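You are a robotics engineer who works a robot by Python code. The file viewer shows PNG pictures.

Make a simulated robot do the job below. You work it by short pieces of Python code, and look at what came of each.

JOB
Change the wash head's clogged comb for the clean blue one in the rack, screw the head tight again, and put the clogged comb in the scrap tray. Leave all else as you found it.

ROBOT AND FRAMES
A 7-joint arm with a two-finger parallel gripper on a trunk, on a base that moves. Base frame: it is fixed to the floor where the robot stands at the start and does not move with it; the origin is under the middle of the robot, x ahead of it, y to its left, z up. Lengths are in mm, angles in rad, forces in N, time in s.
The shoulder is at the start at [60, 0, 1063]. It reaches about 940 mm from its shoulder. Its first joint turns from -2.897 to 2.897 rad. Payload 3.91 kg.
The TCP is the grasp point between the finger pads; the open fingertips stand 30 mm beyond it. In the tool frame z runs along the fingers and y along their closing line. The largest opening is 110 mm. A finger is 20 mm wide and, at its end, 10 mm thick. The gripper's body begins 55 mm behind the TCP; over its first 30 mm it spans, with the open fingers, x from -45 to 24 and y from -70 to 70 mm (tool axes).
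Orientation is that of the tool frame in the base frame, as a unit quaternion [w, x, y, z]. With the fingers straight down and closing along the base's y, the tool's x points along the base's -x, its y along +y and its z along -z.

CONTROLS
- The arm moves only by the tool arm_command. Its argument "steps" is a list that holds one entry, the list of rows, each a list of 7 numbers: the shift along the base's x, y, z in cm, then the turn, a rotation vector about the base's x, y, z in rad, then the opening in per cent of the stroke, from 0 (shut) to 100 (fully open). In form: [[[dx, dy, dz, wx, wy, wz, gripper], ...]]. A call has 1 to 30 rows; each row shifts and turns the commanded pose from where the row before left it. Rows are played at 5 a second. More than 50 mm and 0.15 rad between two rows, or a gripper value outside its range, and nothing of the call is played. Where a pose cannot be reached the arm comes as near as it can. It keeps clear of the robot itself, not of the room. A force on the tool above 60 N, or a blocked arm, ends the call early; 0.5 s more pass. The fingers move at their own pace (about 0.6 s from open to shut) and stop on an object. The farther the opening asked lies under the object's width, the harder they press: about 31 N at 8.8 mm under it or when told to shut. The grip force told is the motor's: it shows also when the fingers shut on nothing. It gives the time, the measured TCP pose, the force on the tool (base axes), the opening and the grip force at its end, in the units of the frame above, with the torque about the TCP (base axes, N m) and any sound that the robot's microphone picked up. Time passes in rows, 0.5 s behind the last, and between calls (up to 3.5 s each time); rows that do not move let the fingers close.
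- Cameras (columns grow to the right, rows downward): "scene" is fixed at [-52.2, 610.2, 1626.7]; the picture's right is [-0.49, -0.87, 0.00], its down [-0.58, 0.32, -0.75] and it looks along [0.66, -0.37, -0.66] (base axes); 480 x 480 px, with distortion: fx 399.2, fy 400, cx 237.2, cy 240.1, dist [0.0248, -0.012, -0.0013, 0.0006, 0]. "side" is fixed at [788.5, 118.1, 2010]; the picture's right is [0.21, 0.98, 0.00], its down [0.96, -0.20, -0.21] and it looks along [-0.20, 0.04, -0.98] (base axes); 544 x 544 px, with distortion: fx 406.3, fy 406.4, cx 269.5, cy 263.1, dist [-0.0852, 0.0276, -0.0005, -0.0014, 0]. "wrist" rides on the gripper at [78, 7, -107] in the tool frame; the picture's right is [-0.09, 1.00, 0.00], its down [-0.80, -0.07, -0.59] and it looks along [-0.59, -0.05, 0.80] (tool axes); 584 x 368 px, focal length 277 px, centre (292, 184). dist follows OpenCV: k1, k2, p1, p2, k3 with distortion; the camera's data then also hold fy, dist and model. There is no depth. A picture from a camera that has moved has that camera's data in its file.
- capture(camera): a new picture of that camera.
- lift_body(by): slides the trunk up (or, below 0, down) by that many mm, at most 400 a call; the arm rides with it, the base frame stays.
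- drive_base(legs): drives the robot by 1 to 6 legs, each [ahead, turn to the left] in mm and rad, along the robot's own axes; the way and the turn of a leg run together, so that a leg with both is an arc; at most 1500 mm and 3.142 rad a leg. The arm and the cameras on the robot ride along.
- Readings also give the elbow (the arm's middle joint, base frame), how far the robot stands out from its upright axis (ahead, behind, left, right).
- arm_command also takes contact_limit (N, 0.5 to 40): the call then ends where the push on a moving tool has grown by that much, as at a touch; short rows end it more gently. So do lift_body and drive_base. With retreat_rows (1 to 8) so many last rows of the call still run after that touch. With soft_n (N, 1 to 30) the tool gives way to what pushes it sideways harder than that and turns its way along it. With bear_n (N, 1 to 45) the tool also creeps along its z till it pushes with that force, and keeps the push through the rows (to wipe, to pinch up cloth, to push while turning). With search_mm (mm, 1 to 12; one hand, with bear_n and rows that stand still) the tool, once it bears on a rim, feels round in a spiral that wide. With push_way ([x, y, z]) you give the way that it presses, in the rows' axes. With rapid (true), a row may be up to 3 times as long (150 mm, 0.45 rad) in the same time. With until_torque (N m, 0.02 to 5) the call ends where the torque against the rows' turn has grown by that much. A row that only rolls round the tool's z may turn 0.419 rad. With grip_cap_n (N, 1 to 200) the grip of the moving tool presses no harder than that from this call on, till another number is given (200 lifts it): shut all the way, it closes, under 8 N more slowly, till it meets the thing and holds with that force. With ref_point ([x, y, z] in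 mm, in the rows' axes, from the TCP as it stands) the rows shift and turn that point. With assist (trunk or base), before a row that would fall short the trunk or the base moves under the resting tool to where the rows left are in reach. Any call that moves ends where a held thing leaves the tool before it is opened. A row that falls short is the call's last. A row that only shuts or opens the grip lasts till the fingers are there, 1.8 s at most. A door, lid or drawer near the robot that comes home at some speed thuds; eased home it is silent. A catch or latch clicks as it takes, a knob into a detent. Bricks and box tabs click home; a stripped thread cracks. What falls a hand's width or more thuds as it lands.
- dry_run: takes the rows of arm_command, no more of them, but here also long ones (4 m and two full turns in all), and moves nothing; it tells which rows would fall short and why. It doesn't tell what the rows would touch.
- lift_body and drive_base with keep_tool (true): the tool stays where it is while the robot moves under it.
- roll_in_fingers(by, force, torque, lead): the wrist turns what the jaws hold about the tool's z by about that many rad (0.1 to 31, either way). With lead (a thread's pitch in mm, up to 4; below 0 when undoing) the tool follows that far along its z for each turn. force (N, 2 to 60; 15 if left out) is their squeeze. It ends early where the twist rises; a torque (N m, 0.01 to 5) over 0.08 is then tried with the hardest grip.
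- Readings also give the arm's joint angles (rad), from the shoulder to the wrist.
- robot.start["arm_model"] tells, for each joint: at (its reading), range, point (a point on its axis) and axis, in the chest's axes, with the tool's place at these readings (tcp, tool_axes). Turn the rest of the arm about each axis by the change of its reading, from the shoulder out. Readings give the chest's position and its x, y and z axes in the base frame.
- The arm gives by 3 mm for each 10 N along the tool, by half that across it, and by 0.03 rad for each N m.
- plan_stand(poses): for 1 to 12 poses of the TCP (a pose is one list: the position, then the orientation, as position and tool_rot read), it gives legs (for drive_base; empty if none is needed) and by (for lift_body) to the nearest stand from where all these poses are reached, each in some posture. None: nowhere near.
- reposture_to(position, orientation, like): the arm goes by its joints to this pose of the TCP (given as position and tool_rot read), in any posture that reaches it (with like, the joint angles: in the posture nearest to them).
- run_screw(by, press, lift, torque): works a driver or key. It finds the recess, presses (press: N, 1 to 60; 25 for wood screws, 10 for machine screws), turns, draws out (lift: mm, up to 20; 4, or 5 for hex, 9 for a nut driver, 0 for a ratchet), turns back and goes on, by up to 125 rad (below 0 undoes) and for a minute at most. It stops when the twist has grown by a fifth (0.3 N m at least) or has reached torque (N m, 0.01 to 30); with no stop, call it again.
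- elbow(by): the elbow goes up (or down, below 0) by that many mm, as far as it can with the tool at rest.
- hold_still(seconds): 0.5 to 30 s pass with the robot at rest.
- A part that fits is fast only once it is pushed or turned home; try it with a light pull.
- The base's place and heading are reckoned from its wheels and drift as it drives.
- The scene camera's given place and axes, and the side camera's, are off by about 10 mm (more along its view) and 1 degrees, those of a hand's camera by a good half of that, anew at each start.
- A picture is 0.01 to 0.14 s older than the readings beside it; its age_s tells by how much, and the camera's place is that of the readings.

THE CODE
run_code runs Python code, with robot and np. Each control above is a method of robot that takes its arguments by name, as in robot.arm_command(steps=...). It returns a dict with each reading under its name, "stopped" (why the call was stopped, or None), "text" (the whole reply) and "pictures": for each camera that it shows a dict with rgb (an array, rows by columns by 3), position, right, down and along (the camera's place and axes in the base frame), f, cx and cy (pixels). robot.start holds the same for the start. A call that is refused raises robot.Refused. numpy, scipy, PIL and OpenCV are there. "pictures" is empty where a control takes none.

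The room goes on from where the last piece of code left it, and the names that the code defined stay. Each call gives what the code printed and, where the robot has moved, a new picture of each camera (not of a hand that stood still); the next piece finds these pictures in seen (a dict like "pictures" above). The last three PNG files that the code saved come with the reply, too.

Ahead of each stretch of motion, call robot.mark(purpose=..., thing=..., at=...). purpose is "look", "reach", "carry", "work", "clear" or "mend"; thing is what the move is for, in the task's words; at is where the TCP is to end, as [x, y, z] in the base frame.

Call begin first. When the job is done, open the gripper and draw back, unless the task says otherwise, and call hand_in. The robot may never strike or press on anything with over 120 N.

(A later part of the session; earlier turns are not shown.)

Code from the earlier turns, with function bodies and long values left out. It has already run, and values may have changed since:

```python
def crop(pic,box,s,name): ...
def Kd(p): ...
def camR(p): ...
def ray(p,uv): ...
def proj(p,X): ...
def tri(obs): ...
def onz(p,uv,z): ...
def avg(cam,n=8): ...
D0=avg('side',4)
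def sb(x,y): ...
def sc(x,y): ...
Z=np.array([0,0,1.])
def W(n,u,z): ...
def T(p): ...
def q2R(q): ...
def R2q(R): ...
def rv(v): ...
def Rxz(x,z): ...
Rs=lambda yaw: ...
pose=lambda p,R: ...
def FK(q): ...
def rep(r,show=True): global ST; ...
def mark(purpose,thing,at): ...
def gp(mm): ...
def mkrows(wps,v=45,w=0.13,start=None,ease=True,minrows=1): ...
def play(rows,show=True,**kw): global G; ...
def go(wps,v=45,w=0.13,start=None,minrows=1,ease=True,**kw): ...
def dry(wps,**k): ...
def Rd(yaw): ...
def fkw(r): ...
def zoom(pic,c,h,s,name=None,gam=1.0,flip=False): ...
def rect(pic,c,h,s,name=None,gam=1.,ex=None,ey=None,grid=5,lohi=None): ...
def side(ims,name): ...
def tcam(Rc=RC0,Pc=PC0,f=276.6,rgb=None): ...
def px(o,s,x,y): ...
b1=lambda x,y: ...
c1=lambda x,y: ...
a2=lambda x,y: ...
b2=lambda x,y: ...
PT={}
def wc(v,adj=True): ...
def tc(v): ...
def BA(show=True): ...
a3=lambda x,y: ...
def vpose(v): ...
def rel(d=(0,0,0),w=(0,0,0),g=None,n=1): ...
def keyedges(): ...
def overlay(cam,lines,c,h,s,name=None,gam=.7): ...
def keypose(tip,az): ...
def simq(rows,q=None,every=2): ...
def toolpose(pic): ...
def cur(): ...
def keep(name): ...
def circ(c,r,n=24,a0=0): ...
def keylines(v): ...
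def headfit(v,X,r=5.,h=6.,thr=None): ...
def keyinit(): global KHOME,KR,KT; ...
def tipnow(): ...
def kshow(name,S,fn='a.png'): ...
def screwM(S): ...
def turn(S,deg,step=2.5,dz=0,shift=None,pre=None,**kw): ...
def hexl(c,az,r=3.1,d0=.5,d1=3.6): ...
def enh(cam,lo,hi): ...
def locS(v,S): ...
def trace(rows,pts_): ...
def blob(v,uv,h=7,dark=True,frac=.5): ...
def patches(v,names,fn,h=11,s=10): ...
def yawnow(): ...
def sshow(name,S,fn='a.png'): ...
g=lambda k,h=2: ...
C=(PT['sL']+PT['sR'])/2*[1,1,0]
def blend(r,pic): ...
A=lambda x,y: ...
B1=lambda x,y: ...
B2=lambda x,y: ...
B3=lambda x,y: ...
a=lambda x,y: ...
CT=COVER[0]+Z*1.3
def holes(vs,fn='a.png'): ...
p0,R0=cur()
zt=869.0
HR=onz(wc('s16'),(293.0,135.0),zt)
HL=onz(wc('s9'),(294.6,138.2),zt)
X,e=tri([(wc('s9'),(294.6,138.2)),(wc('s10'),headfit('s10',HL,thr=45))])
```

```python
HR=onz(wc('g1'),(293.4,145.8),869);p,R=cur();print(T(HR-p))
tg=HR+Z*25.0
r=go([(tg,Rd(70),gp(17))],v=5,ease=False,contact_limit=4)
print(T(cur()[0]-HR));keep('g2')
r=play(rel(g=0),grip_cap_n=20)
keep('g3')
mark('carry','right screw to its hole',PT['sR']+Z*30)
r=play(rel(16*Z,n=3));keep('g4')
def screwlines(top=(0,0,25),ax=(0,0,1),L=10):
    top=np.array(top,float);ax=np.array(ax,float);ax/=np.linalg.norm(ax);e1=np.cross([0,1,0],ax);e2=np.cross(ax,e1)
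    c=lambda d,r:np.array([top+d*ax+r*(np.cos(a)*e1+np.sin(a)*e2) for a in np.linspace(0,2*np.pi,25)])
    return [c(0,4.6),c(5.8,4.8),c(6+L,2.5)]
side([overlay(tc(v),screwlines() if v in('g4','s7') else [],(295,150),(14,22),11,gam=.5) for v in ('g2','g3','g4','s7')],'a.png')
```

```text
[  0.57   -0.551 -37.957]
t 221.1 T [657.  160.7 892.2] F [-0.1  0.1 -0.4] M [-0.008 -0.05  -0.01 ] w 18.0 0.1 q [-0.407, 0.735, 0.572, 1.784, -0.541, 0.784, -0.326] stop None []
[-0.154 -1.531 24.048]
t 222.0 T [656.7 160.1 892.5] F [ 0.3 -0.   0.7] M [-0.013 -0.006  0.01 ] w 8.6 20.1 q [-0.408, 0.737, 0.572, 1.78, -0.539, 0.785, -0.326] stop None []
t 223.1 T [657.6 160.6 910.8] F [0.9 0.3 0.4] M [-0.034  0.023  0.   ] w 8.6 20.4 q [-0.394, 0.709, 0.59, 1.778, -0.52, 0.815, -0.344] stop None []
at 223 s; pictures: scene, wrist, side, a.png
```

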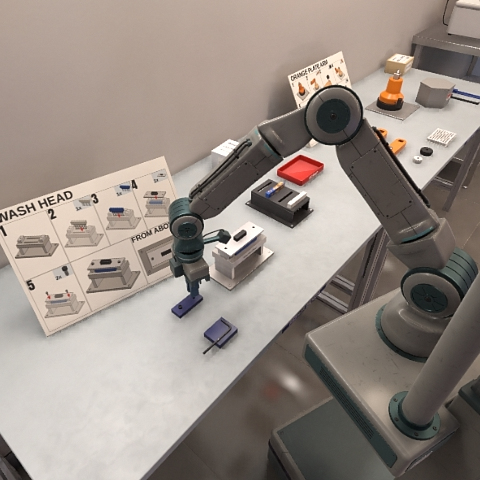

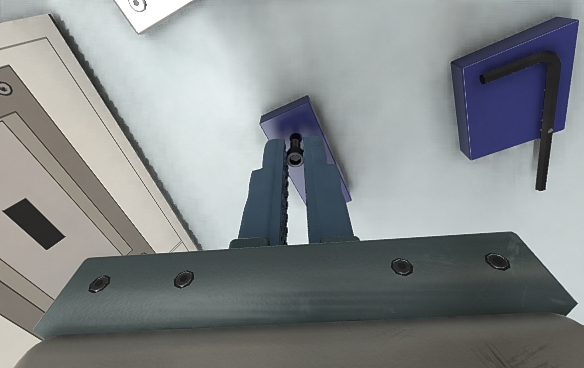

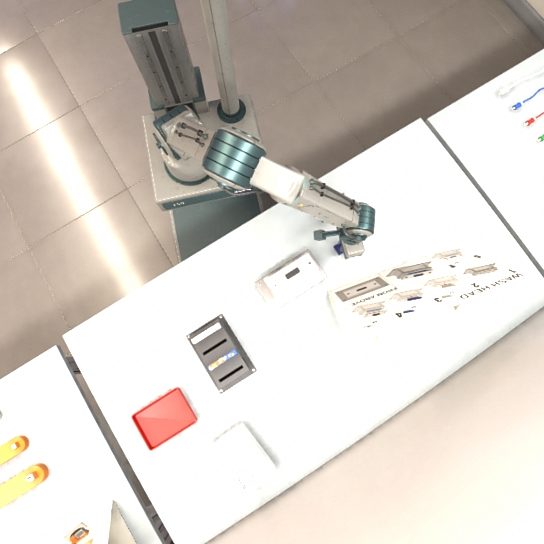

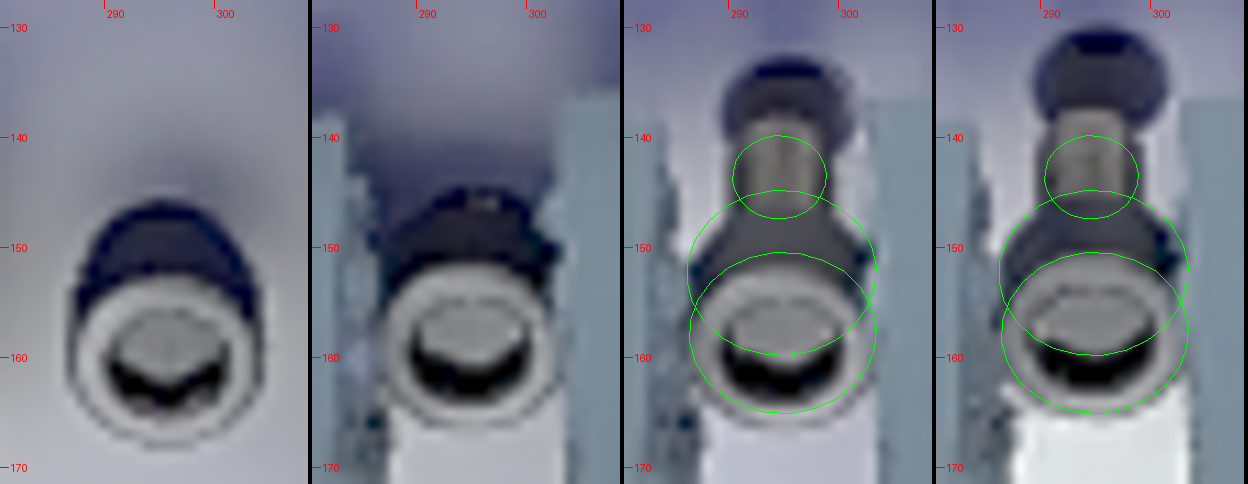

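```python
HOLE_R=PT['sR']*[1,1,0]+Z*946.8;HOLE_L=PT['sL']*[1,1,0]+Z*946.8
r=go([(W(657,150,985),Rd(70),0),(W(656,70,1020),Rd(70),0),(W(655.5,-55,1020),Rd(70),0),(HOLE_R+Z*52,Rd(70),0)])
sshow('g5',HOLE_R)
```

```text
t 225.4 T [657.2 -73.7 997.9] F [ 0.7  0.7 -0.2] M [-0.023 -0.034 -0.01 ] w 8.6 20.4 q [0.188, 0.438, 0.674, 1.923, -0.342, 0.894, -0.916] stop None []
tcp-S [ 0.708 -0.158 51.905] yaw 69.66830728036179 z [ 0.003  0.004 -1.   ]
at 225 s; pictures: scene, wrist, side, a.png
```

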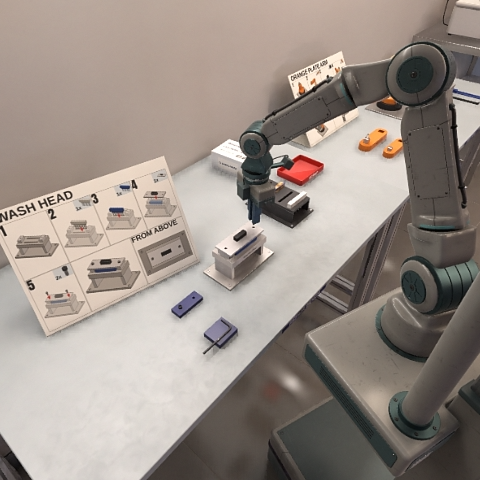

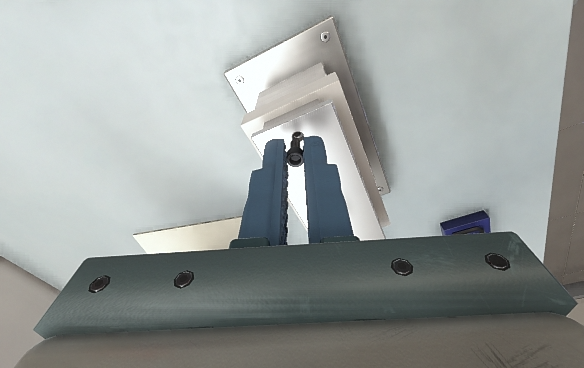

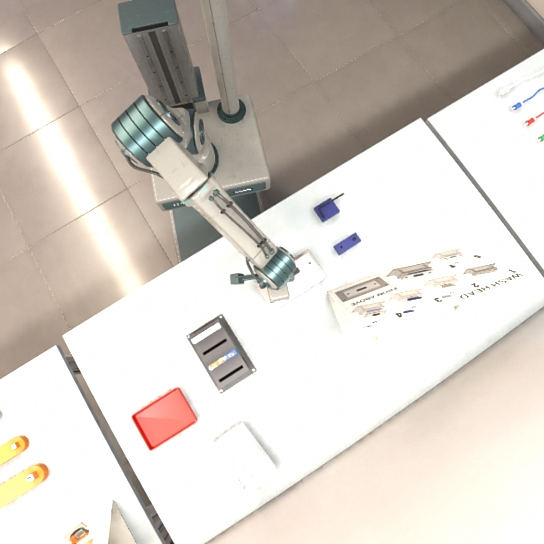

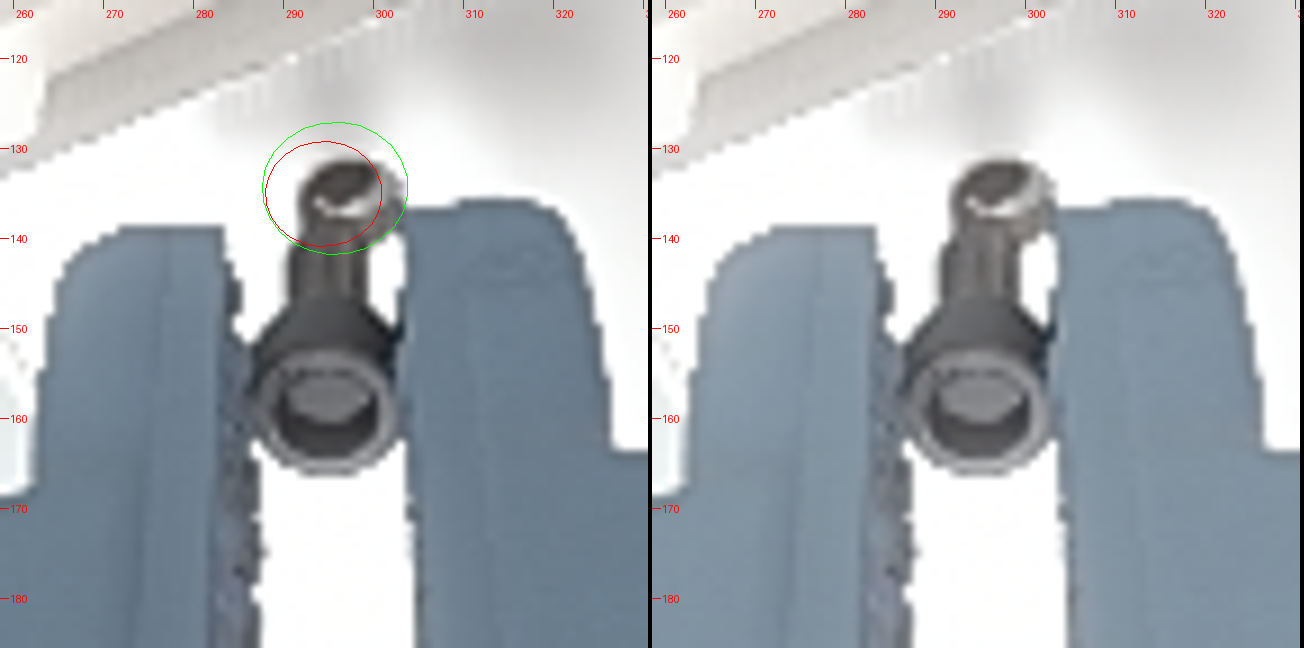

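```python
p,R=cur();H=onz(wc('g5'),(297.5,135.7),946.8);print(T(H));H=H+W(.3,-.2,0)
tip=p+R@np.array([-.2,.1,42.3]);e=T(H-tip);print(e)
r=play(rel(W(e[0]*.85,e[1]*.85,e[2]+2),n=2)+rel(-11.5*Z,n=7),contact_limit=3)
sshow('g6',PT['sR'])
```

```text
[654.776 -71.836 946.8  ]
[-1.178  0.774 -9.606]
t 227.5 T [654.3 -71.8 984.5] F [-0.3  0.5  1. ] M [ 0.009 -0.003  0.   ] w 8.6 20.7 q [0.171, 0.459, 0.66, 1.941, -0.363, 0.86, -0.895] stop stopped in row 8: the force on the tool changed by as much as was asked; the commanded pose now lies on the row's line, as far along as the tool got []
time_s: 227.5
position: [638.3, 160.8, 984.5]
tool_rot: [-0.002, 0.708, -0.706, -0.002]
ft_force: [-0.5, 0.4, 1.0]
wrist_torque: [0.01, 0.0, 0.0]
gripper_width: 8.6
grasp_force: 20.7
joint angles: [0.171, 0.459, 0.66, 1.941, -0.363, 0.86, -0.895]
elbow: [407.4, -8.3, 1390.6]
joints allow a turn about the tool's z of: [5.236, -2.793]
trunk travel left (down, up): [-508.0, 102.0]
robot x, y, heading: [152.8, -1.9, -0.002]
stands out: [549.0, 250.0, 258.0, 258.0]
chest position: [148.7, -0.9, 1060.9]
chest axes: [[1.0, -0.0011, 0.0], [0.0011, 1.0, -0.0001], [0.0, 0.0001, 1.0]]
stopped in row 8: the force on the tool changed by as much as was asked; the commanded pose now lies on the row's line, as far along as the tool got
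tcp-S [-0.814  1.826 31.805] yaw 69.73667744037714 z [ 0.002  0.003 -1.   ]
at 228 s; pictures: scene, wrist, side, a.png
```

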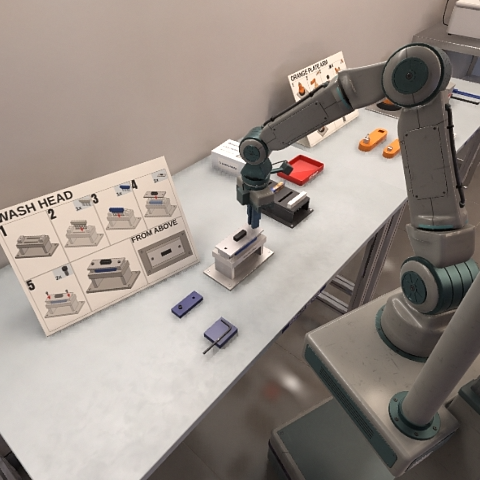

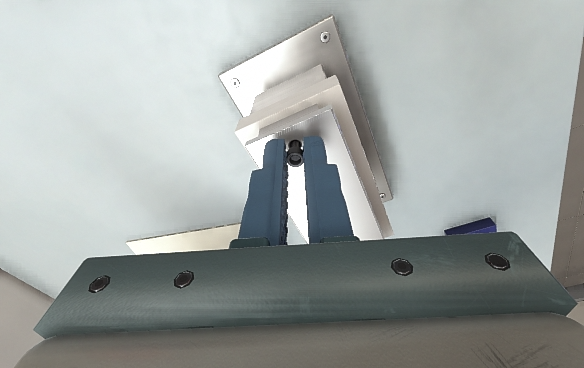

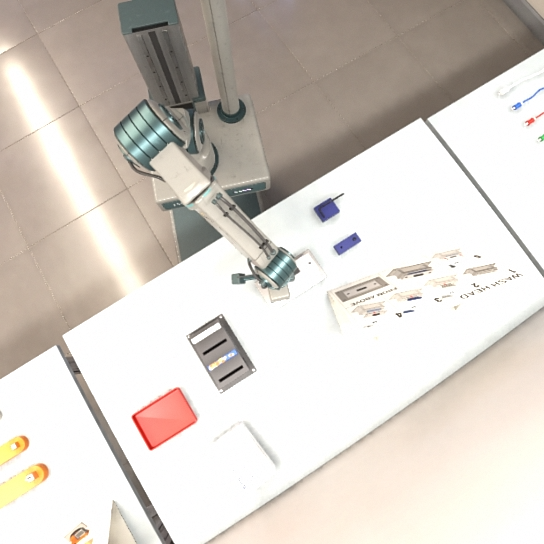

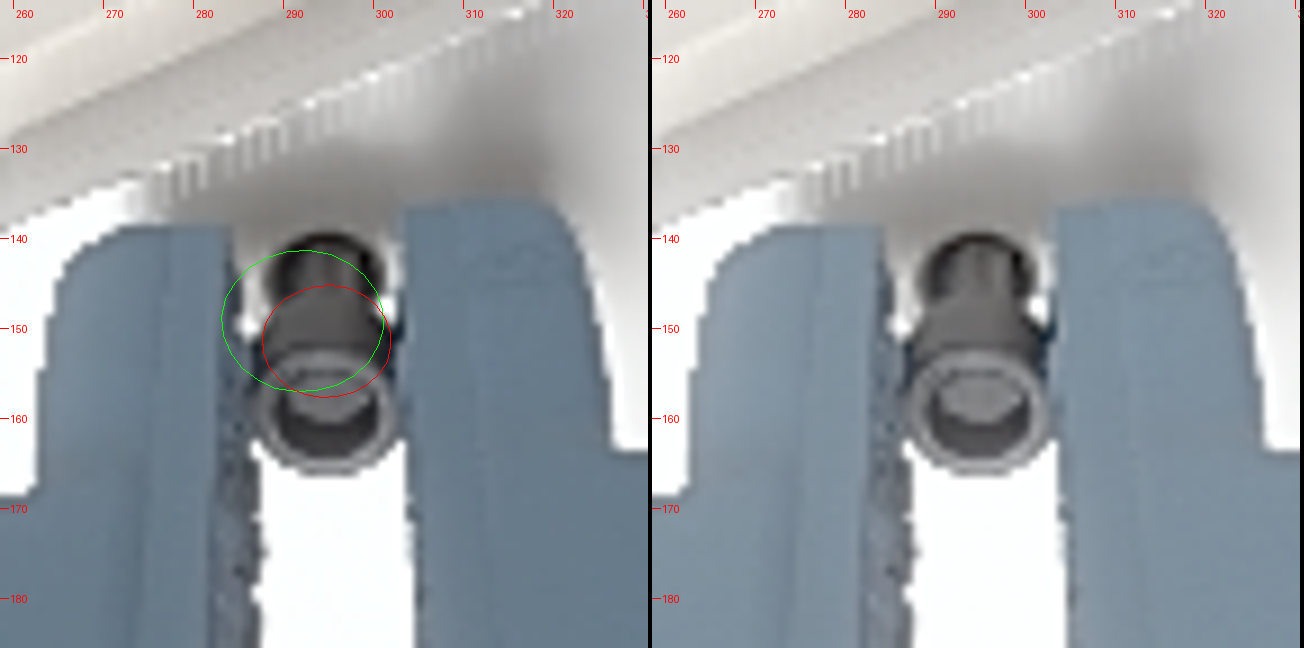

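```python
r=play(rel(W(.5,-.9,.3))+rel(-5*Z,n=4),contact_limit=3)
sshow('g7',PT['sR'])
```

```text
t 229.3 T [655.2 -73.6 981.1] F [1.9 0.  0.9] M [-0.034 -0.062 -0.02 ] w 8.6 21.0 q [0.171, 0.464, 0.654, 1.944, -0.368, 0.85, -0.894] stop stopped in row 5: the force on the tool changed by as much as was asked; the commanded pose now lies on the row's line, as far along as the tool got []
time_s: 229.3
position: [639.8, 159.4, 981.1]
tool_rot: [-0.003, 0.708, -0.706, -0.001]
ft_force: [1.8, 0.7, 0.9]
wrist_torque: [-0.01, -0.07, -0.02]
gripper_width: 8.6
grasp_force: 21.0
joint angles: [0.171, 0.464, 0.654, 1.944, -0.368, 0.85, -0.894]
elbow: [405.1, -11.2, 1387.3]
joints allow a turn about the tool's z of: [5.236, -2.793]
trunk travel left (down, up): [-508.0, 102.0]
robot x, y, heading: [152.8, -1.9, -0.002]
stands out: [549.0, 250.0, 258.0, 258.0]
chest position: [148.8, -0.8, 1061.0]
chest axes: [[1.0, -0.0011, -0.0001], [0.0011, 1.0, -0.0001], [0.0001, 0.0001, 1.0]]
stopped in row 5: the force on the tool changed by as much as was asked; the commanded pose now lies on the row's line, as far along as the tool got
tcp-S [-0.393 -0.228 28.473] yaw 69.6656643046846 z [ 0.004  0.002 -1.   ]
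at 229 s; pictures: scene, wrist, side, a.png
```

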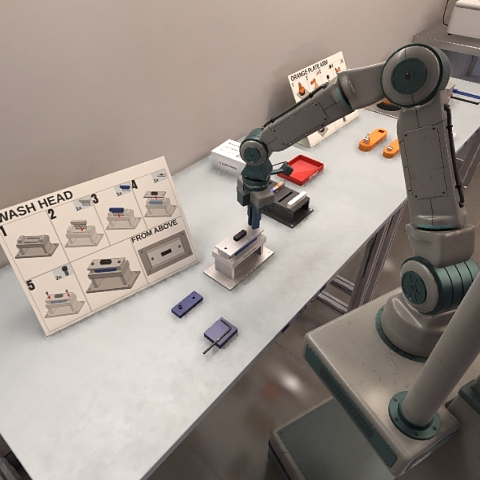

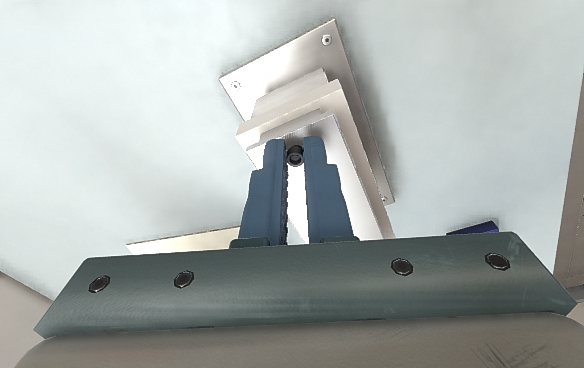

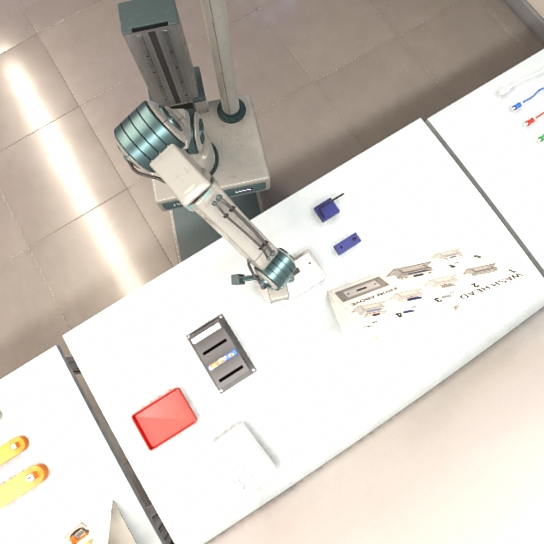

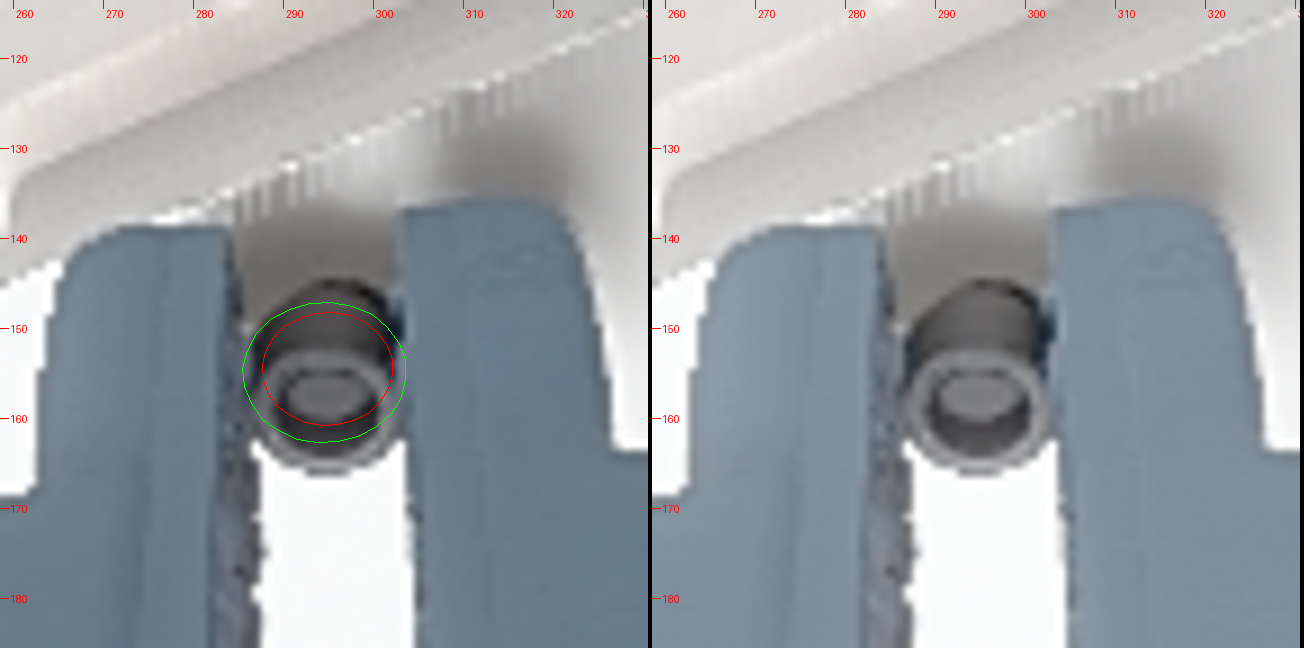

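```python
mark('work','right screw',PT['sR']+Z*25)
r=play(rel(W(.25,0,-.6)))
r=rep(robot.roll_in_fingers(by=18.8,force=15,lead=1.0));print(r['text'].split('chest axes')[1],r.get('mean force'))
G=gp(r['gripper_width']) if r['grasp_force']<5 else 0.
sshow('g8',PT['sR']+Z*1.1)
cam=wc('g8');uv=proj(cam,HOLE_L)[0];uv2=proj(wc('s12'),HOLE_L)[0]
hl=[circ(HOLE_L,3.4),(circ(HOLE_L-6*Z,2.8),(255,0,0))]
side([overlay(cam,hl,uv,18,14),overlay(wc('s12'),hl,uv2,18,14)],'b.png')
```

```text
t 229.6 T [655.3 -73.5 981.1] F [ 0.1 -0.7  0.2] M [-0.002 -0.063  0.   ] w 8.6 20.5 q [0.171, 0.464, 0.654, 1.944, -0.368, 0.848, -0.894] stop None []
t 266.6 T [655.1 -72.4 978.1] F [ 0.5 -0.2  0.3] M [-0.019  0.007  0.02 ] w 15.5 0.1 q [-0.841, 0.463, -0.609, 1.941, 0.354, 0.846, 1.574] stop None []
: [[1.0, -0.001, 0.0], [0.001, 1.0, -0.0003], [0.0, 0.0003, 1.0]]
fingers rolled: 18.797
strokes: 7 [-0.17, -0.02, 0.34]
tcp-S [ 0.191 -0.649 24.04 ] yaw -108.15839314608328 z [-0.003  0.005 -1.   ]
at 267 s; pictures: scene, wrist, side, a.png, b.png
```

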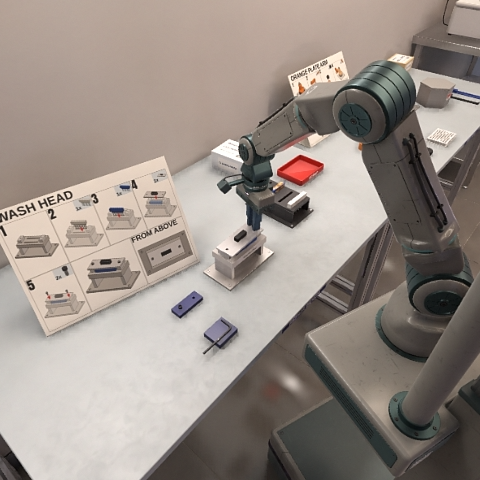

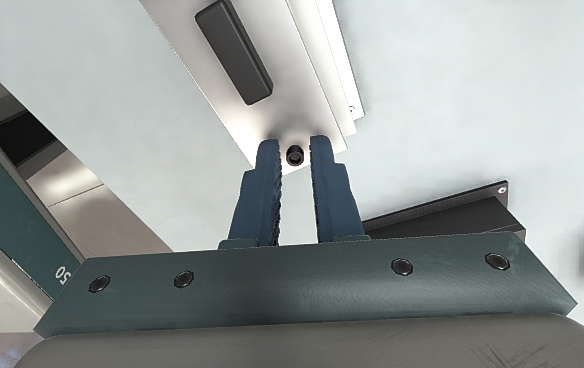

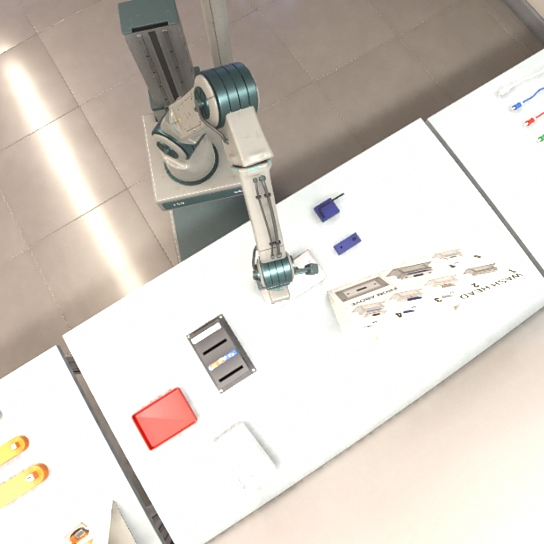

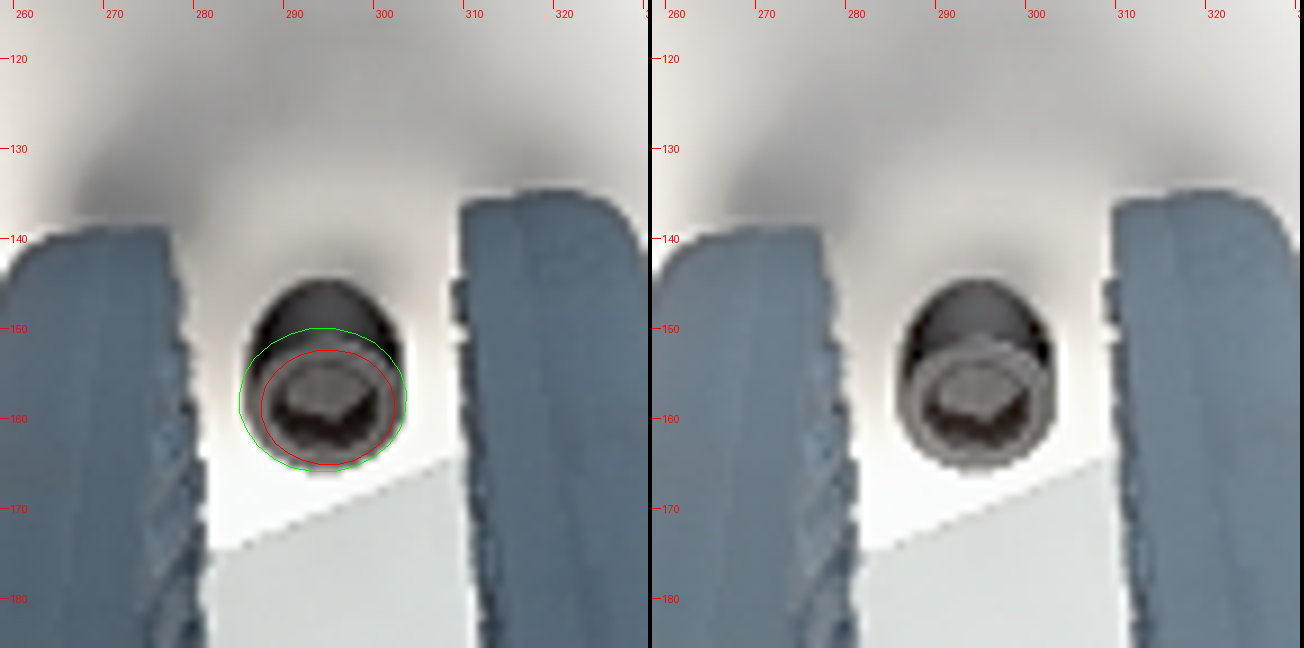

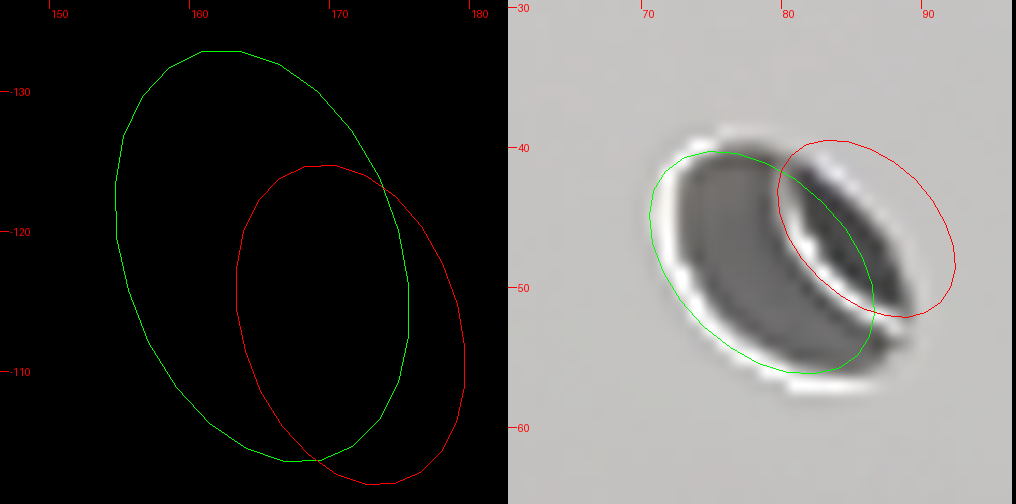

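```python
ax=(PT['sL']-PT['sR'])*[1,1,0];ax/=np.linalg.norm(ax);nx=np.cross(ax,Z)
side([rect(wc(v),C+Z*946.8,(36,76),6,gam=1.3,ex=nx,ey=-ax,grid=13.25) for v in ('g8','f5','c1')],'a.png')
side([zoom(avg('side',3),(303,268),14,14,gam=2),zoom(D0,(303,268),14,14,gam=2),zoom(avg('scene',3),(226,248),14,14,gam=1.5)],'b.png')
```

```text
side noise 1.2150529743676857
scene noise 1.100890629115
at 267 s; pictures: a.png, b.png
```

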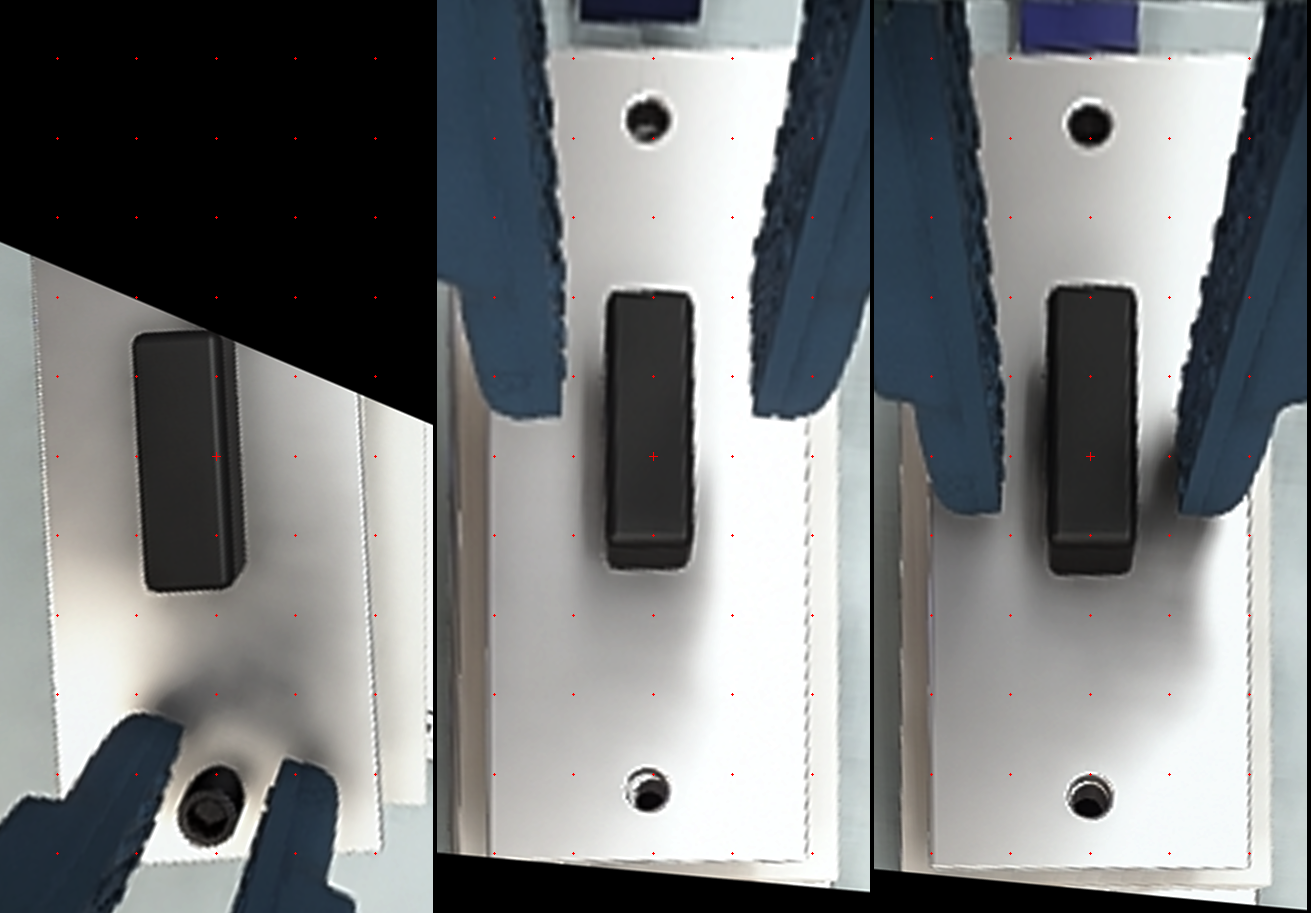

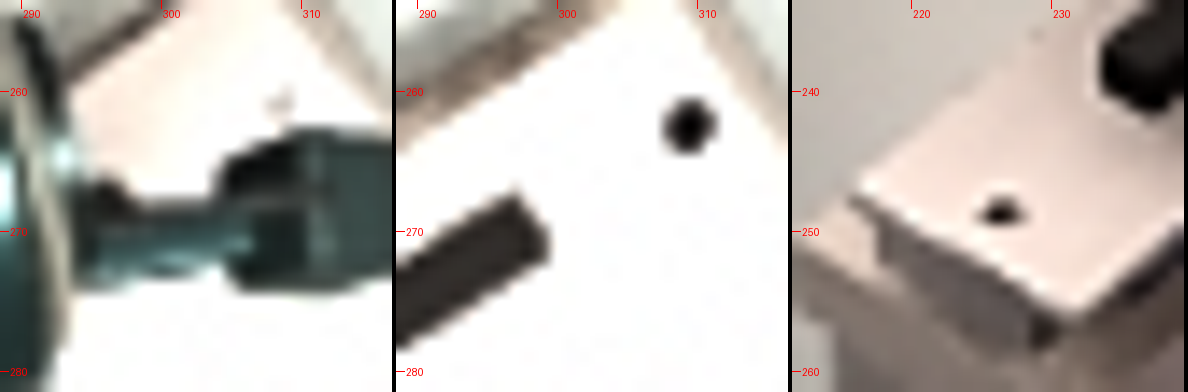

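```python
p0,R0=cur()
mark('reach','left screw',HL+Z*25)
r=go([(p0+Z*22,R0,gp(18)),(W(656,-40,1012),Rd(-95),gp(20)),(W(657,90,1012),Rd(-60),gp(20)),(W(658,190,975),Rd(-32),gp(20)),(HL+Z*58,Rd(-20),gp(20)),(HL+Z*37,Rd(-20),gp(20))])
sshow('h1',HL)
side([zoom(avg('side',3),(292,274),28,10,gam=2),zoom(avg('scene',3),(239,243),28,10,gam=1.5)],'b.png')
```

```text
t 269.8 T [659.2 206.4 906.1] F [ 0.4  0.9 -0.4] M [-0.002  0.022  0.01 ] w 18.6 0.1 q [-1.007, 0.681, -0.145, 1.688, 0.126, 0.78, 0.794] stop None []
tcp-S [ 0.238  0.156 38.252] yaw -19.888638255686914 z [ 0.002 -0.001 -1.   ]
side noise 1.2145713313397741
scene noise 1.1022937742461052
at 270 s; pictures: scene, wrist, side, a.png, b.png
```

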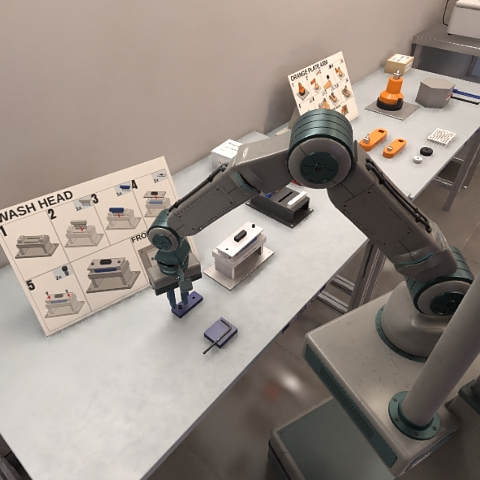

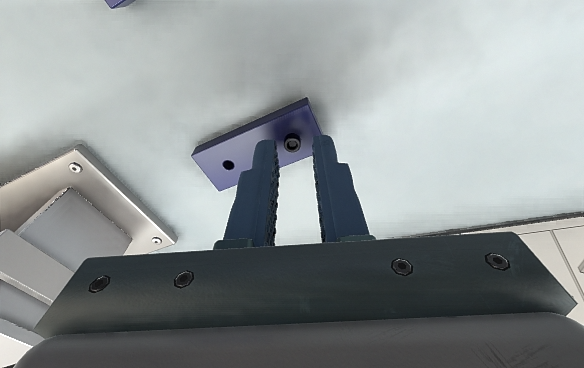

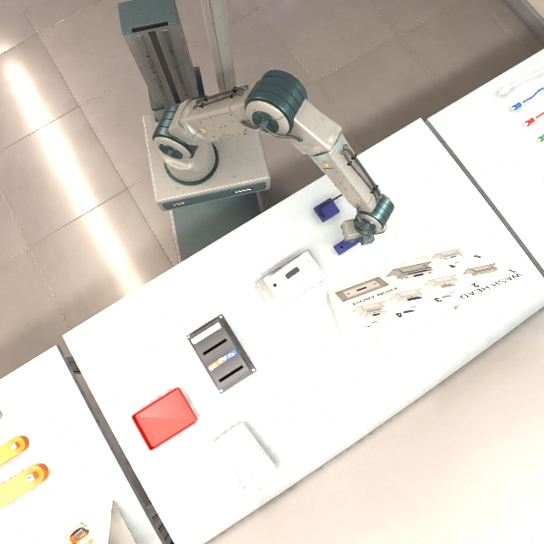

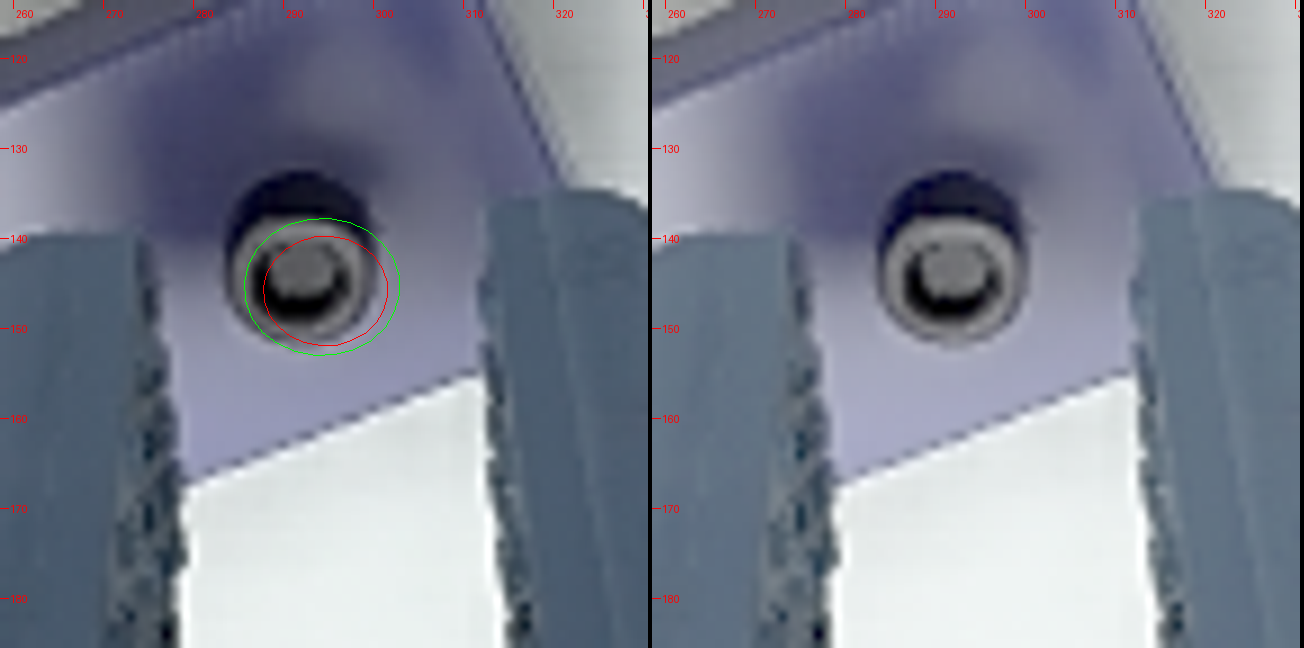

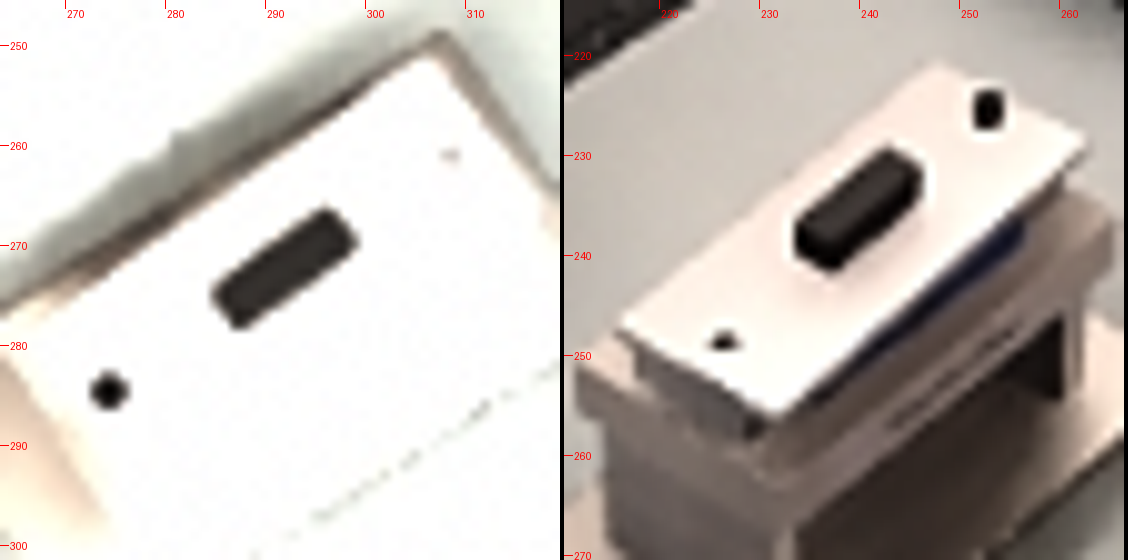

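```python
HL=onz(wc('h1'),(292.0,144.6),869);p,R=cur();print(T(HL-p))
tg=HL+Z*25.0;tg[:2]=p[:2]+.85*(tg-p)[:2]
r=go([(tg,Rd(-20),None)],v=5,ease=False,contact_limit=4)
print(T(cur()[0]-HL));keep('h2')
r=play(rel(g=0),grip_cap_n=20)
keep('h3')
HC=HOLE_L+W(-5.5,0,0)
mark('carry','left screw to its hole',HC+Z*38)
p0,R0=cur()
rows=rel(5*Z)+rel(12*Z)+mkrows([(W(657,190,978),Rd(10),0),(W(654,100,1012),Rd(58),0),(HC+W(0,8,62),Rd(82),0),(HC+Z*52,Rd(85),0)],start=(p0+17*Z,R0))
r=play(rows)
sshow('h4',HC)
side([overlay(tc(v),screwlines(L=12) if v in('h4','g5') else [],(295,150),(14,22),11,gam=.5) for v in ('h2','h3','h4','g5')],'b.png')
```

```text
[ -1.35   -1.089 -38.252]
t 270.8 T [657.  205.5 893.9] F [-0.   0.2 -0.1] M [-0.014 -0.037  0.01 ] w 18.6 0.2 q [-1.004, 0.7, -0.141, 1.7, 0.131, 0.747, 0.791] stop None []
[ 0.159  0.062 24.751]
t 271.5 T [657.3 205.8 893.6] F [ 1.1 -0.8  0.3] M [-0.028  0.01   0.01 ] w 9.3 18.1 q [-1.005, 0.705, -0.143, 1.691, 0.129, 0.759, 0.794] stop None []
t 275.7 T [650.1  39.7 997.8] F [-0.5  0.5 -0.9] M [0.003 0.009 0.   ] w 9.2 18.0 q [-0.435, 0.389, 0.199, 1.892, -0.098, 0.871, -1.155] stop None []
tcp-S [-0.197 -0.22  51.443] yaw 84.89458703490679 z [-0.001  0.    -1.   ]
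at 276 s; pictures: scene, wrist, side, a.png, b.png
```

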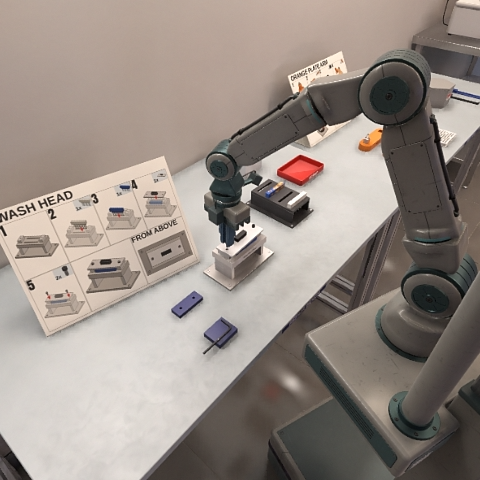

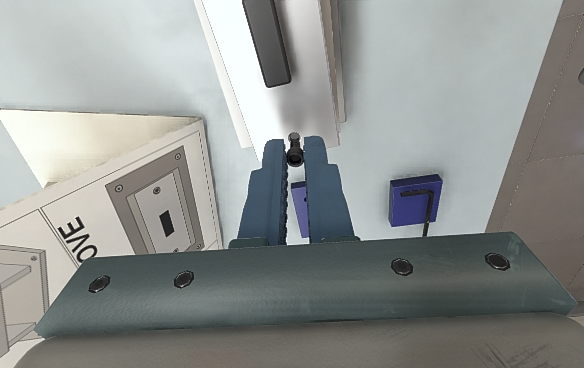

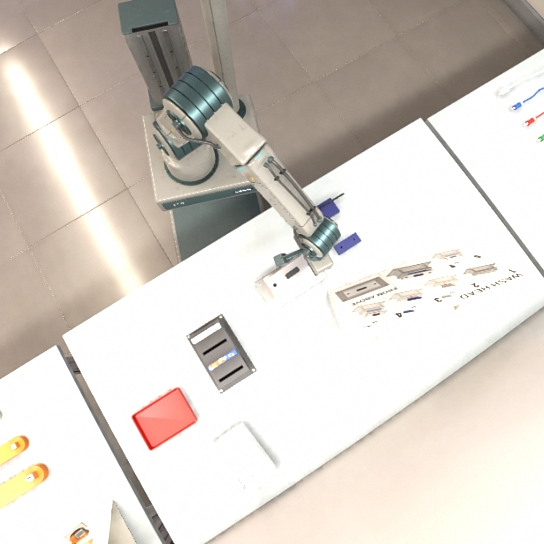

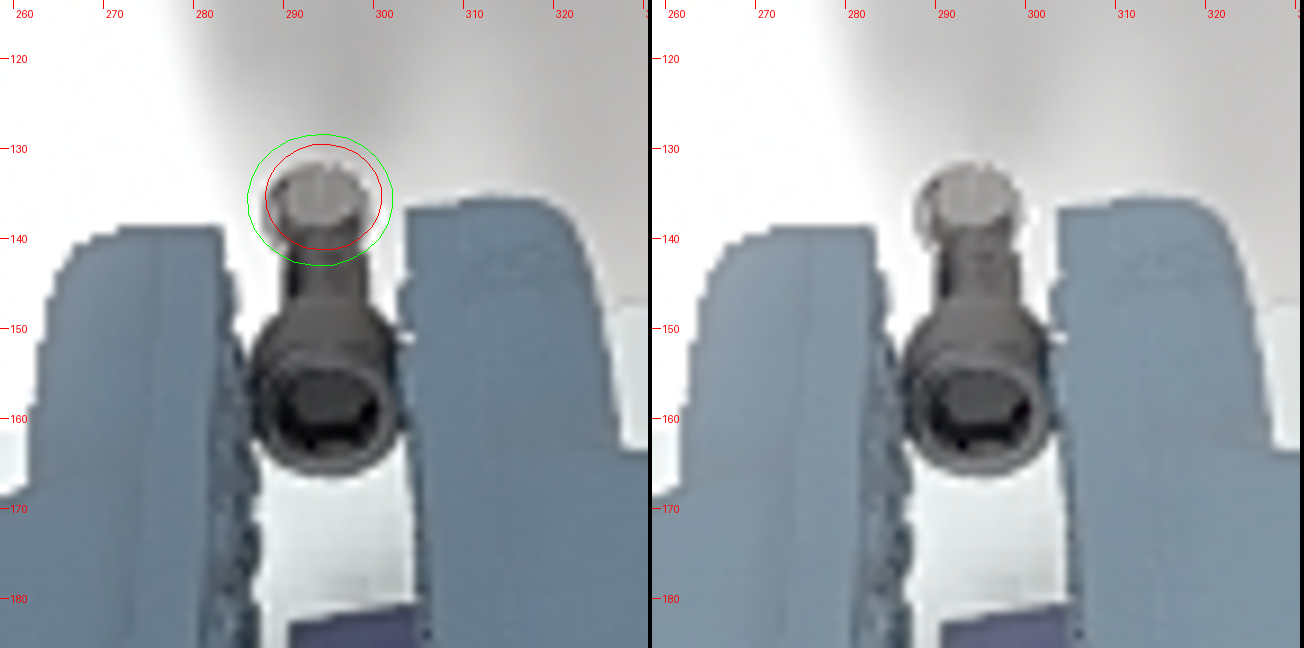

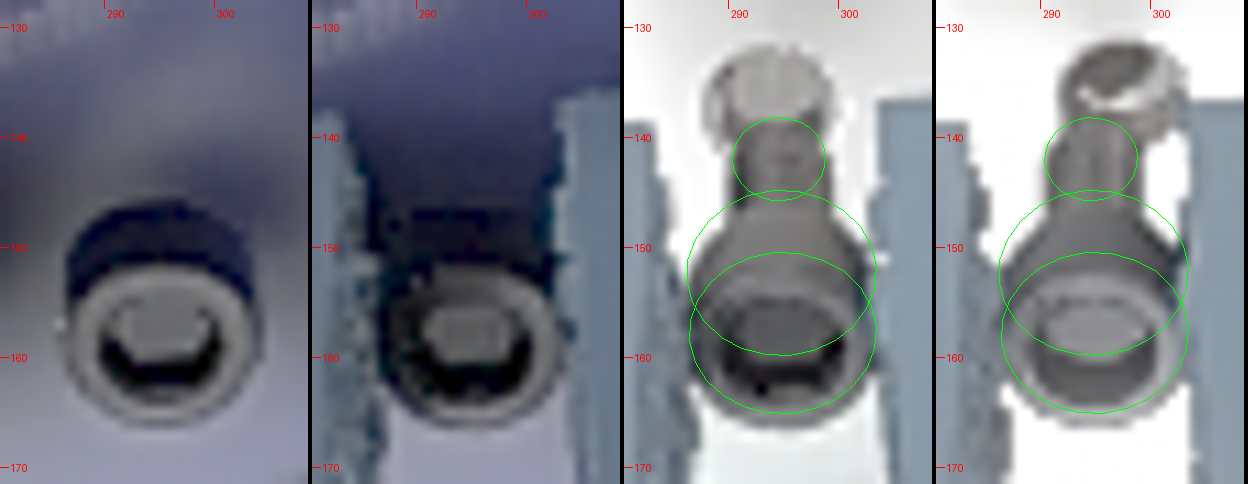

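```python
p,R=cur();H=onz(wc('h4'),(293.6,136.6),946.8);print(T(H))
tip=p+R@np.array([-.4,0,43]);e=T(H-tip);print(e)
r=play(rel(W(e[0]*.7,e[1]*.5,e[2]+2),n=2)+rel(-5.7*Z,n=3),contact_limit=3)
print(T(cur()[0]-PT['sL']))
if not r['stopped']:
    mark('mend','cover',PT['sL']+Z*33.5)
    p,R=cur();tip=p+R@np.array([-.4,0,43]);e=T(HOLE_L-tip)
    r=play(rel(W(e[0],e[1]*.7,0),n=4),contact_limit=4)
    print(T(cur()[0]-PT['sL']))
    if not r['stopped']:
        mark('work','left screw',PT['sL']+Z*28.5)
        r=play(rel(-6.5*Z,n=5),contact_limit=3)
sshow('h5',PT['sL'])
side([rect(wc(v),C+Z*946.8,(36,76),5,gam=1.3,ex=nx,ey=-ax,grid=13.25) for v in ('h4','h5')],'b.png')
```

```text
[651.202  39.578 946.8  ]
[ 0.61   0.261 -8.443]
t 277.1 T [649.7  39.2 986.2] F [-0.5 -0.9  0.7] M [-0.007 -0.019  0.01 ] w 9.2 18.3 q [-0.44, 0.407, 0.197, 1.904, -0.103, 0.841, -1.147] stop None []
[-6.128  1.072 33.702]
t 278.3 T [655.8  39.  986.5] F [-1.2  0.5  0.3] M [ 0.023  0.034 -0.01 ] w 9.2 17.5 q [-0.436, 0.417, 0.197, 1.885, -0.105, 0.852, -1.15] stop None []
[-0.582 -0.153 34.817]
t 280.0 T [656.   38.8 980.5] F [ 0.  -0.5  0.2] M [-0.007 -0.019 -0.01 ] w 9.2 18.1 q [-0.436, 0.428, 0.195, 1.888, -0.108, 0.838, -1.148] stop stopped in row 5: the force on the tool changed by as much as was asked; the commanded pose now lies on the row's line, as far along as the tool got []
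time_s: 280.0
position: [601.3, 265.0, 980.5]
tool_rot: [0.0, 0.795, -0.607, -0.001]
ft_force: [0.2, -0.5, 0.2]
wrist_torque: [0.0, -0.02, -0.01]
gripper_width: 9.2
grasp_force: 18.1
joint angles: [-0.436, 0.428, 0.195, 1.888, -0.108, 0.838, -1.148]
elbow: [378.2, 88.9, 1393.6]
joints allow a turn about the tool's z of: [5.236, -2.618]
trunk travel left (down, up): [-508.0, 102.0]
robot x, y, heading: [152.8, -1.9, -0.002]
stands out: [513.0, 250.0, 324.0, 258.0]
chest position: [148.7, -0.8, 1060.8]
chest axes: [[1.0, -0.0011, 0.0], [0.0011, 1.0, -0.0001], [0.0, 0.0001, 1.0]]
stopped in row 5: the force on the tool changed by as much as was asked; the commanded pose now lies on the row's line, as far along as the tool got
tcp-S [ 0.02  -0.948 28.319] yaw 84.77123152727091 z [-0.002 -0.    -1.   ]
at 280 s; pictures: scene, wrist, side, a.png, b.png
```

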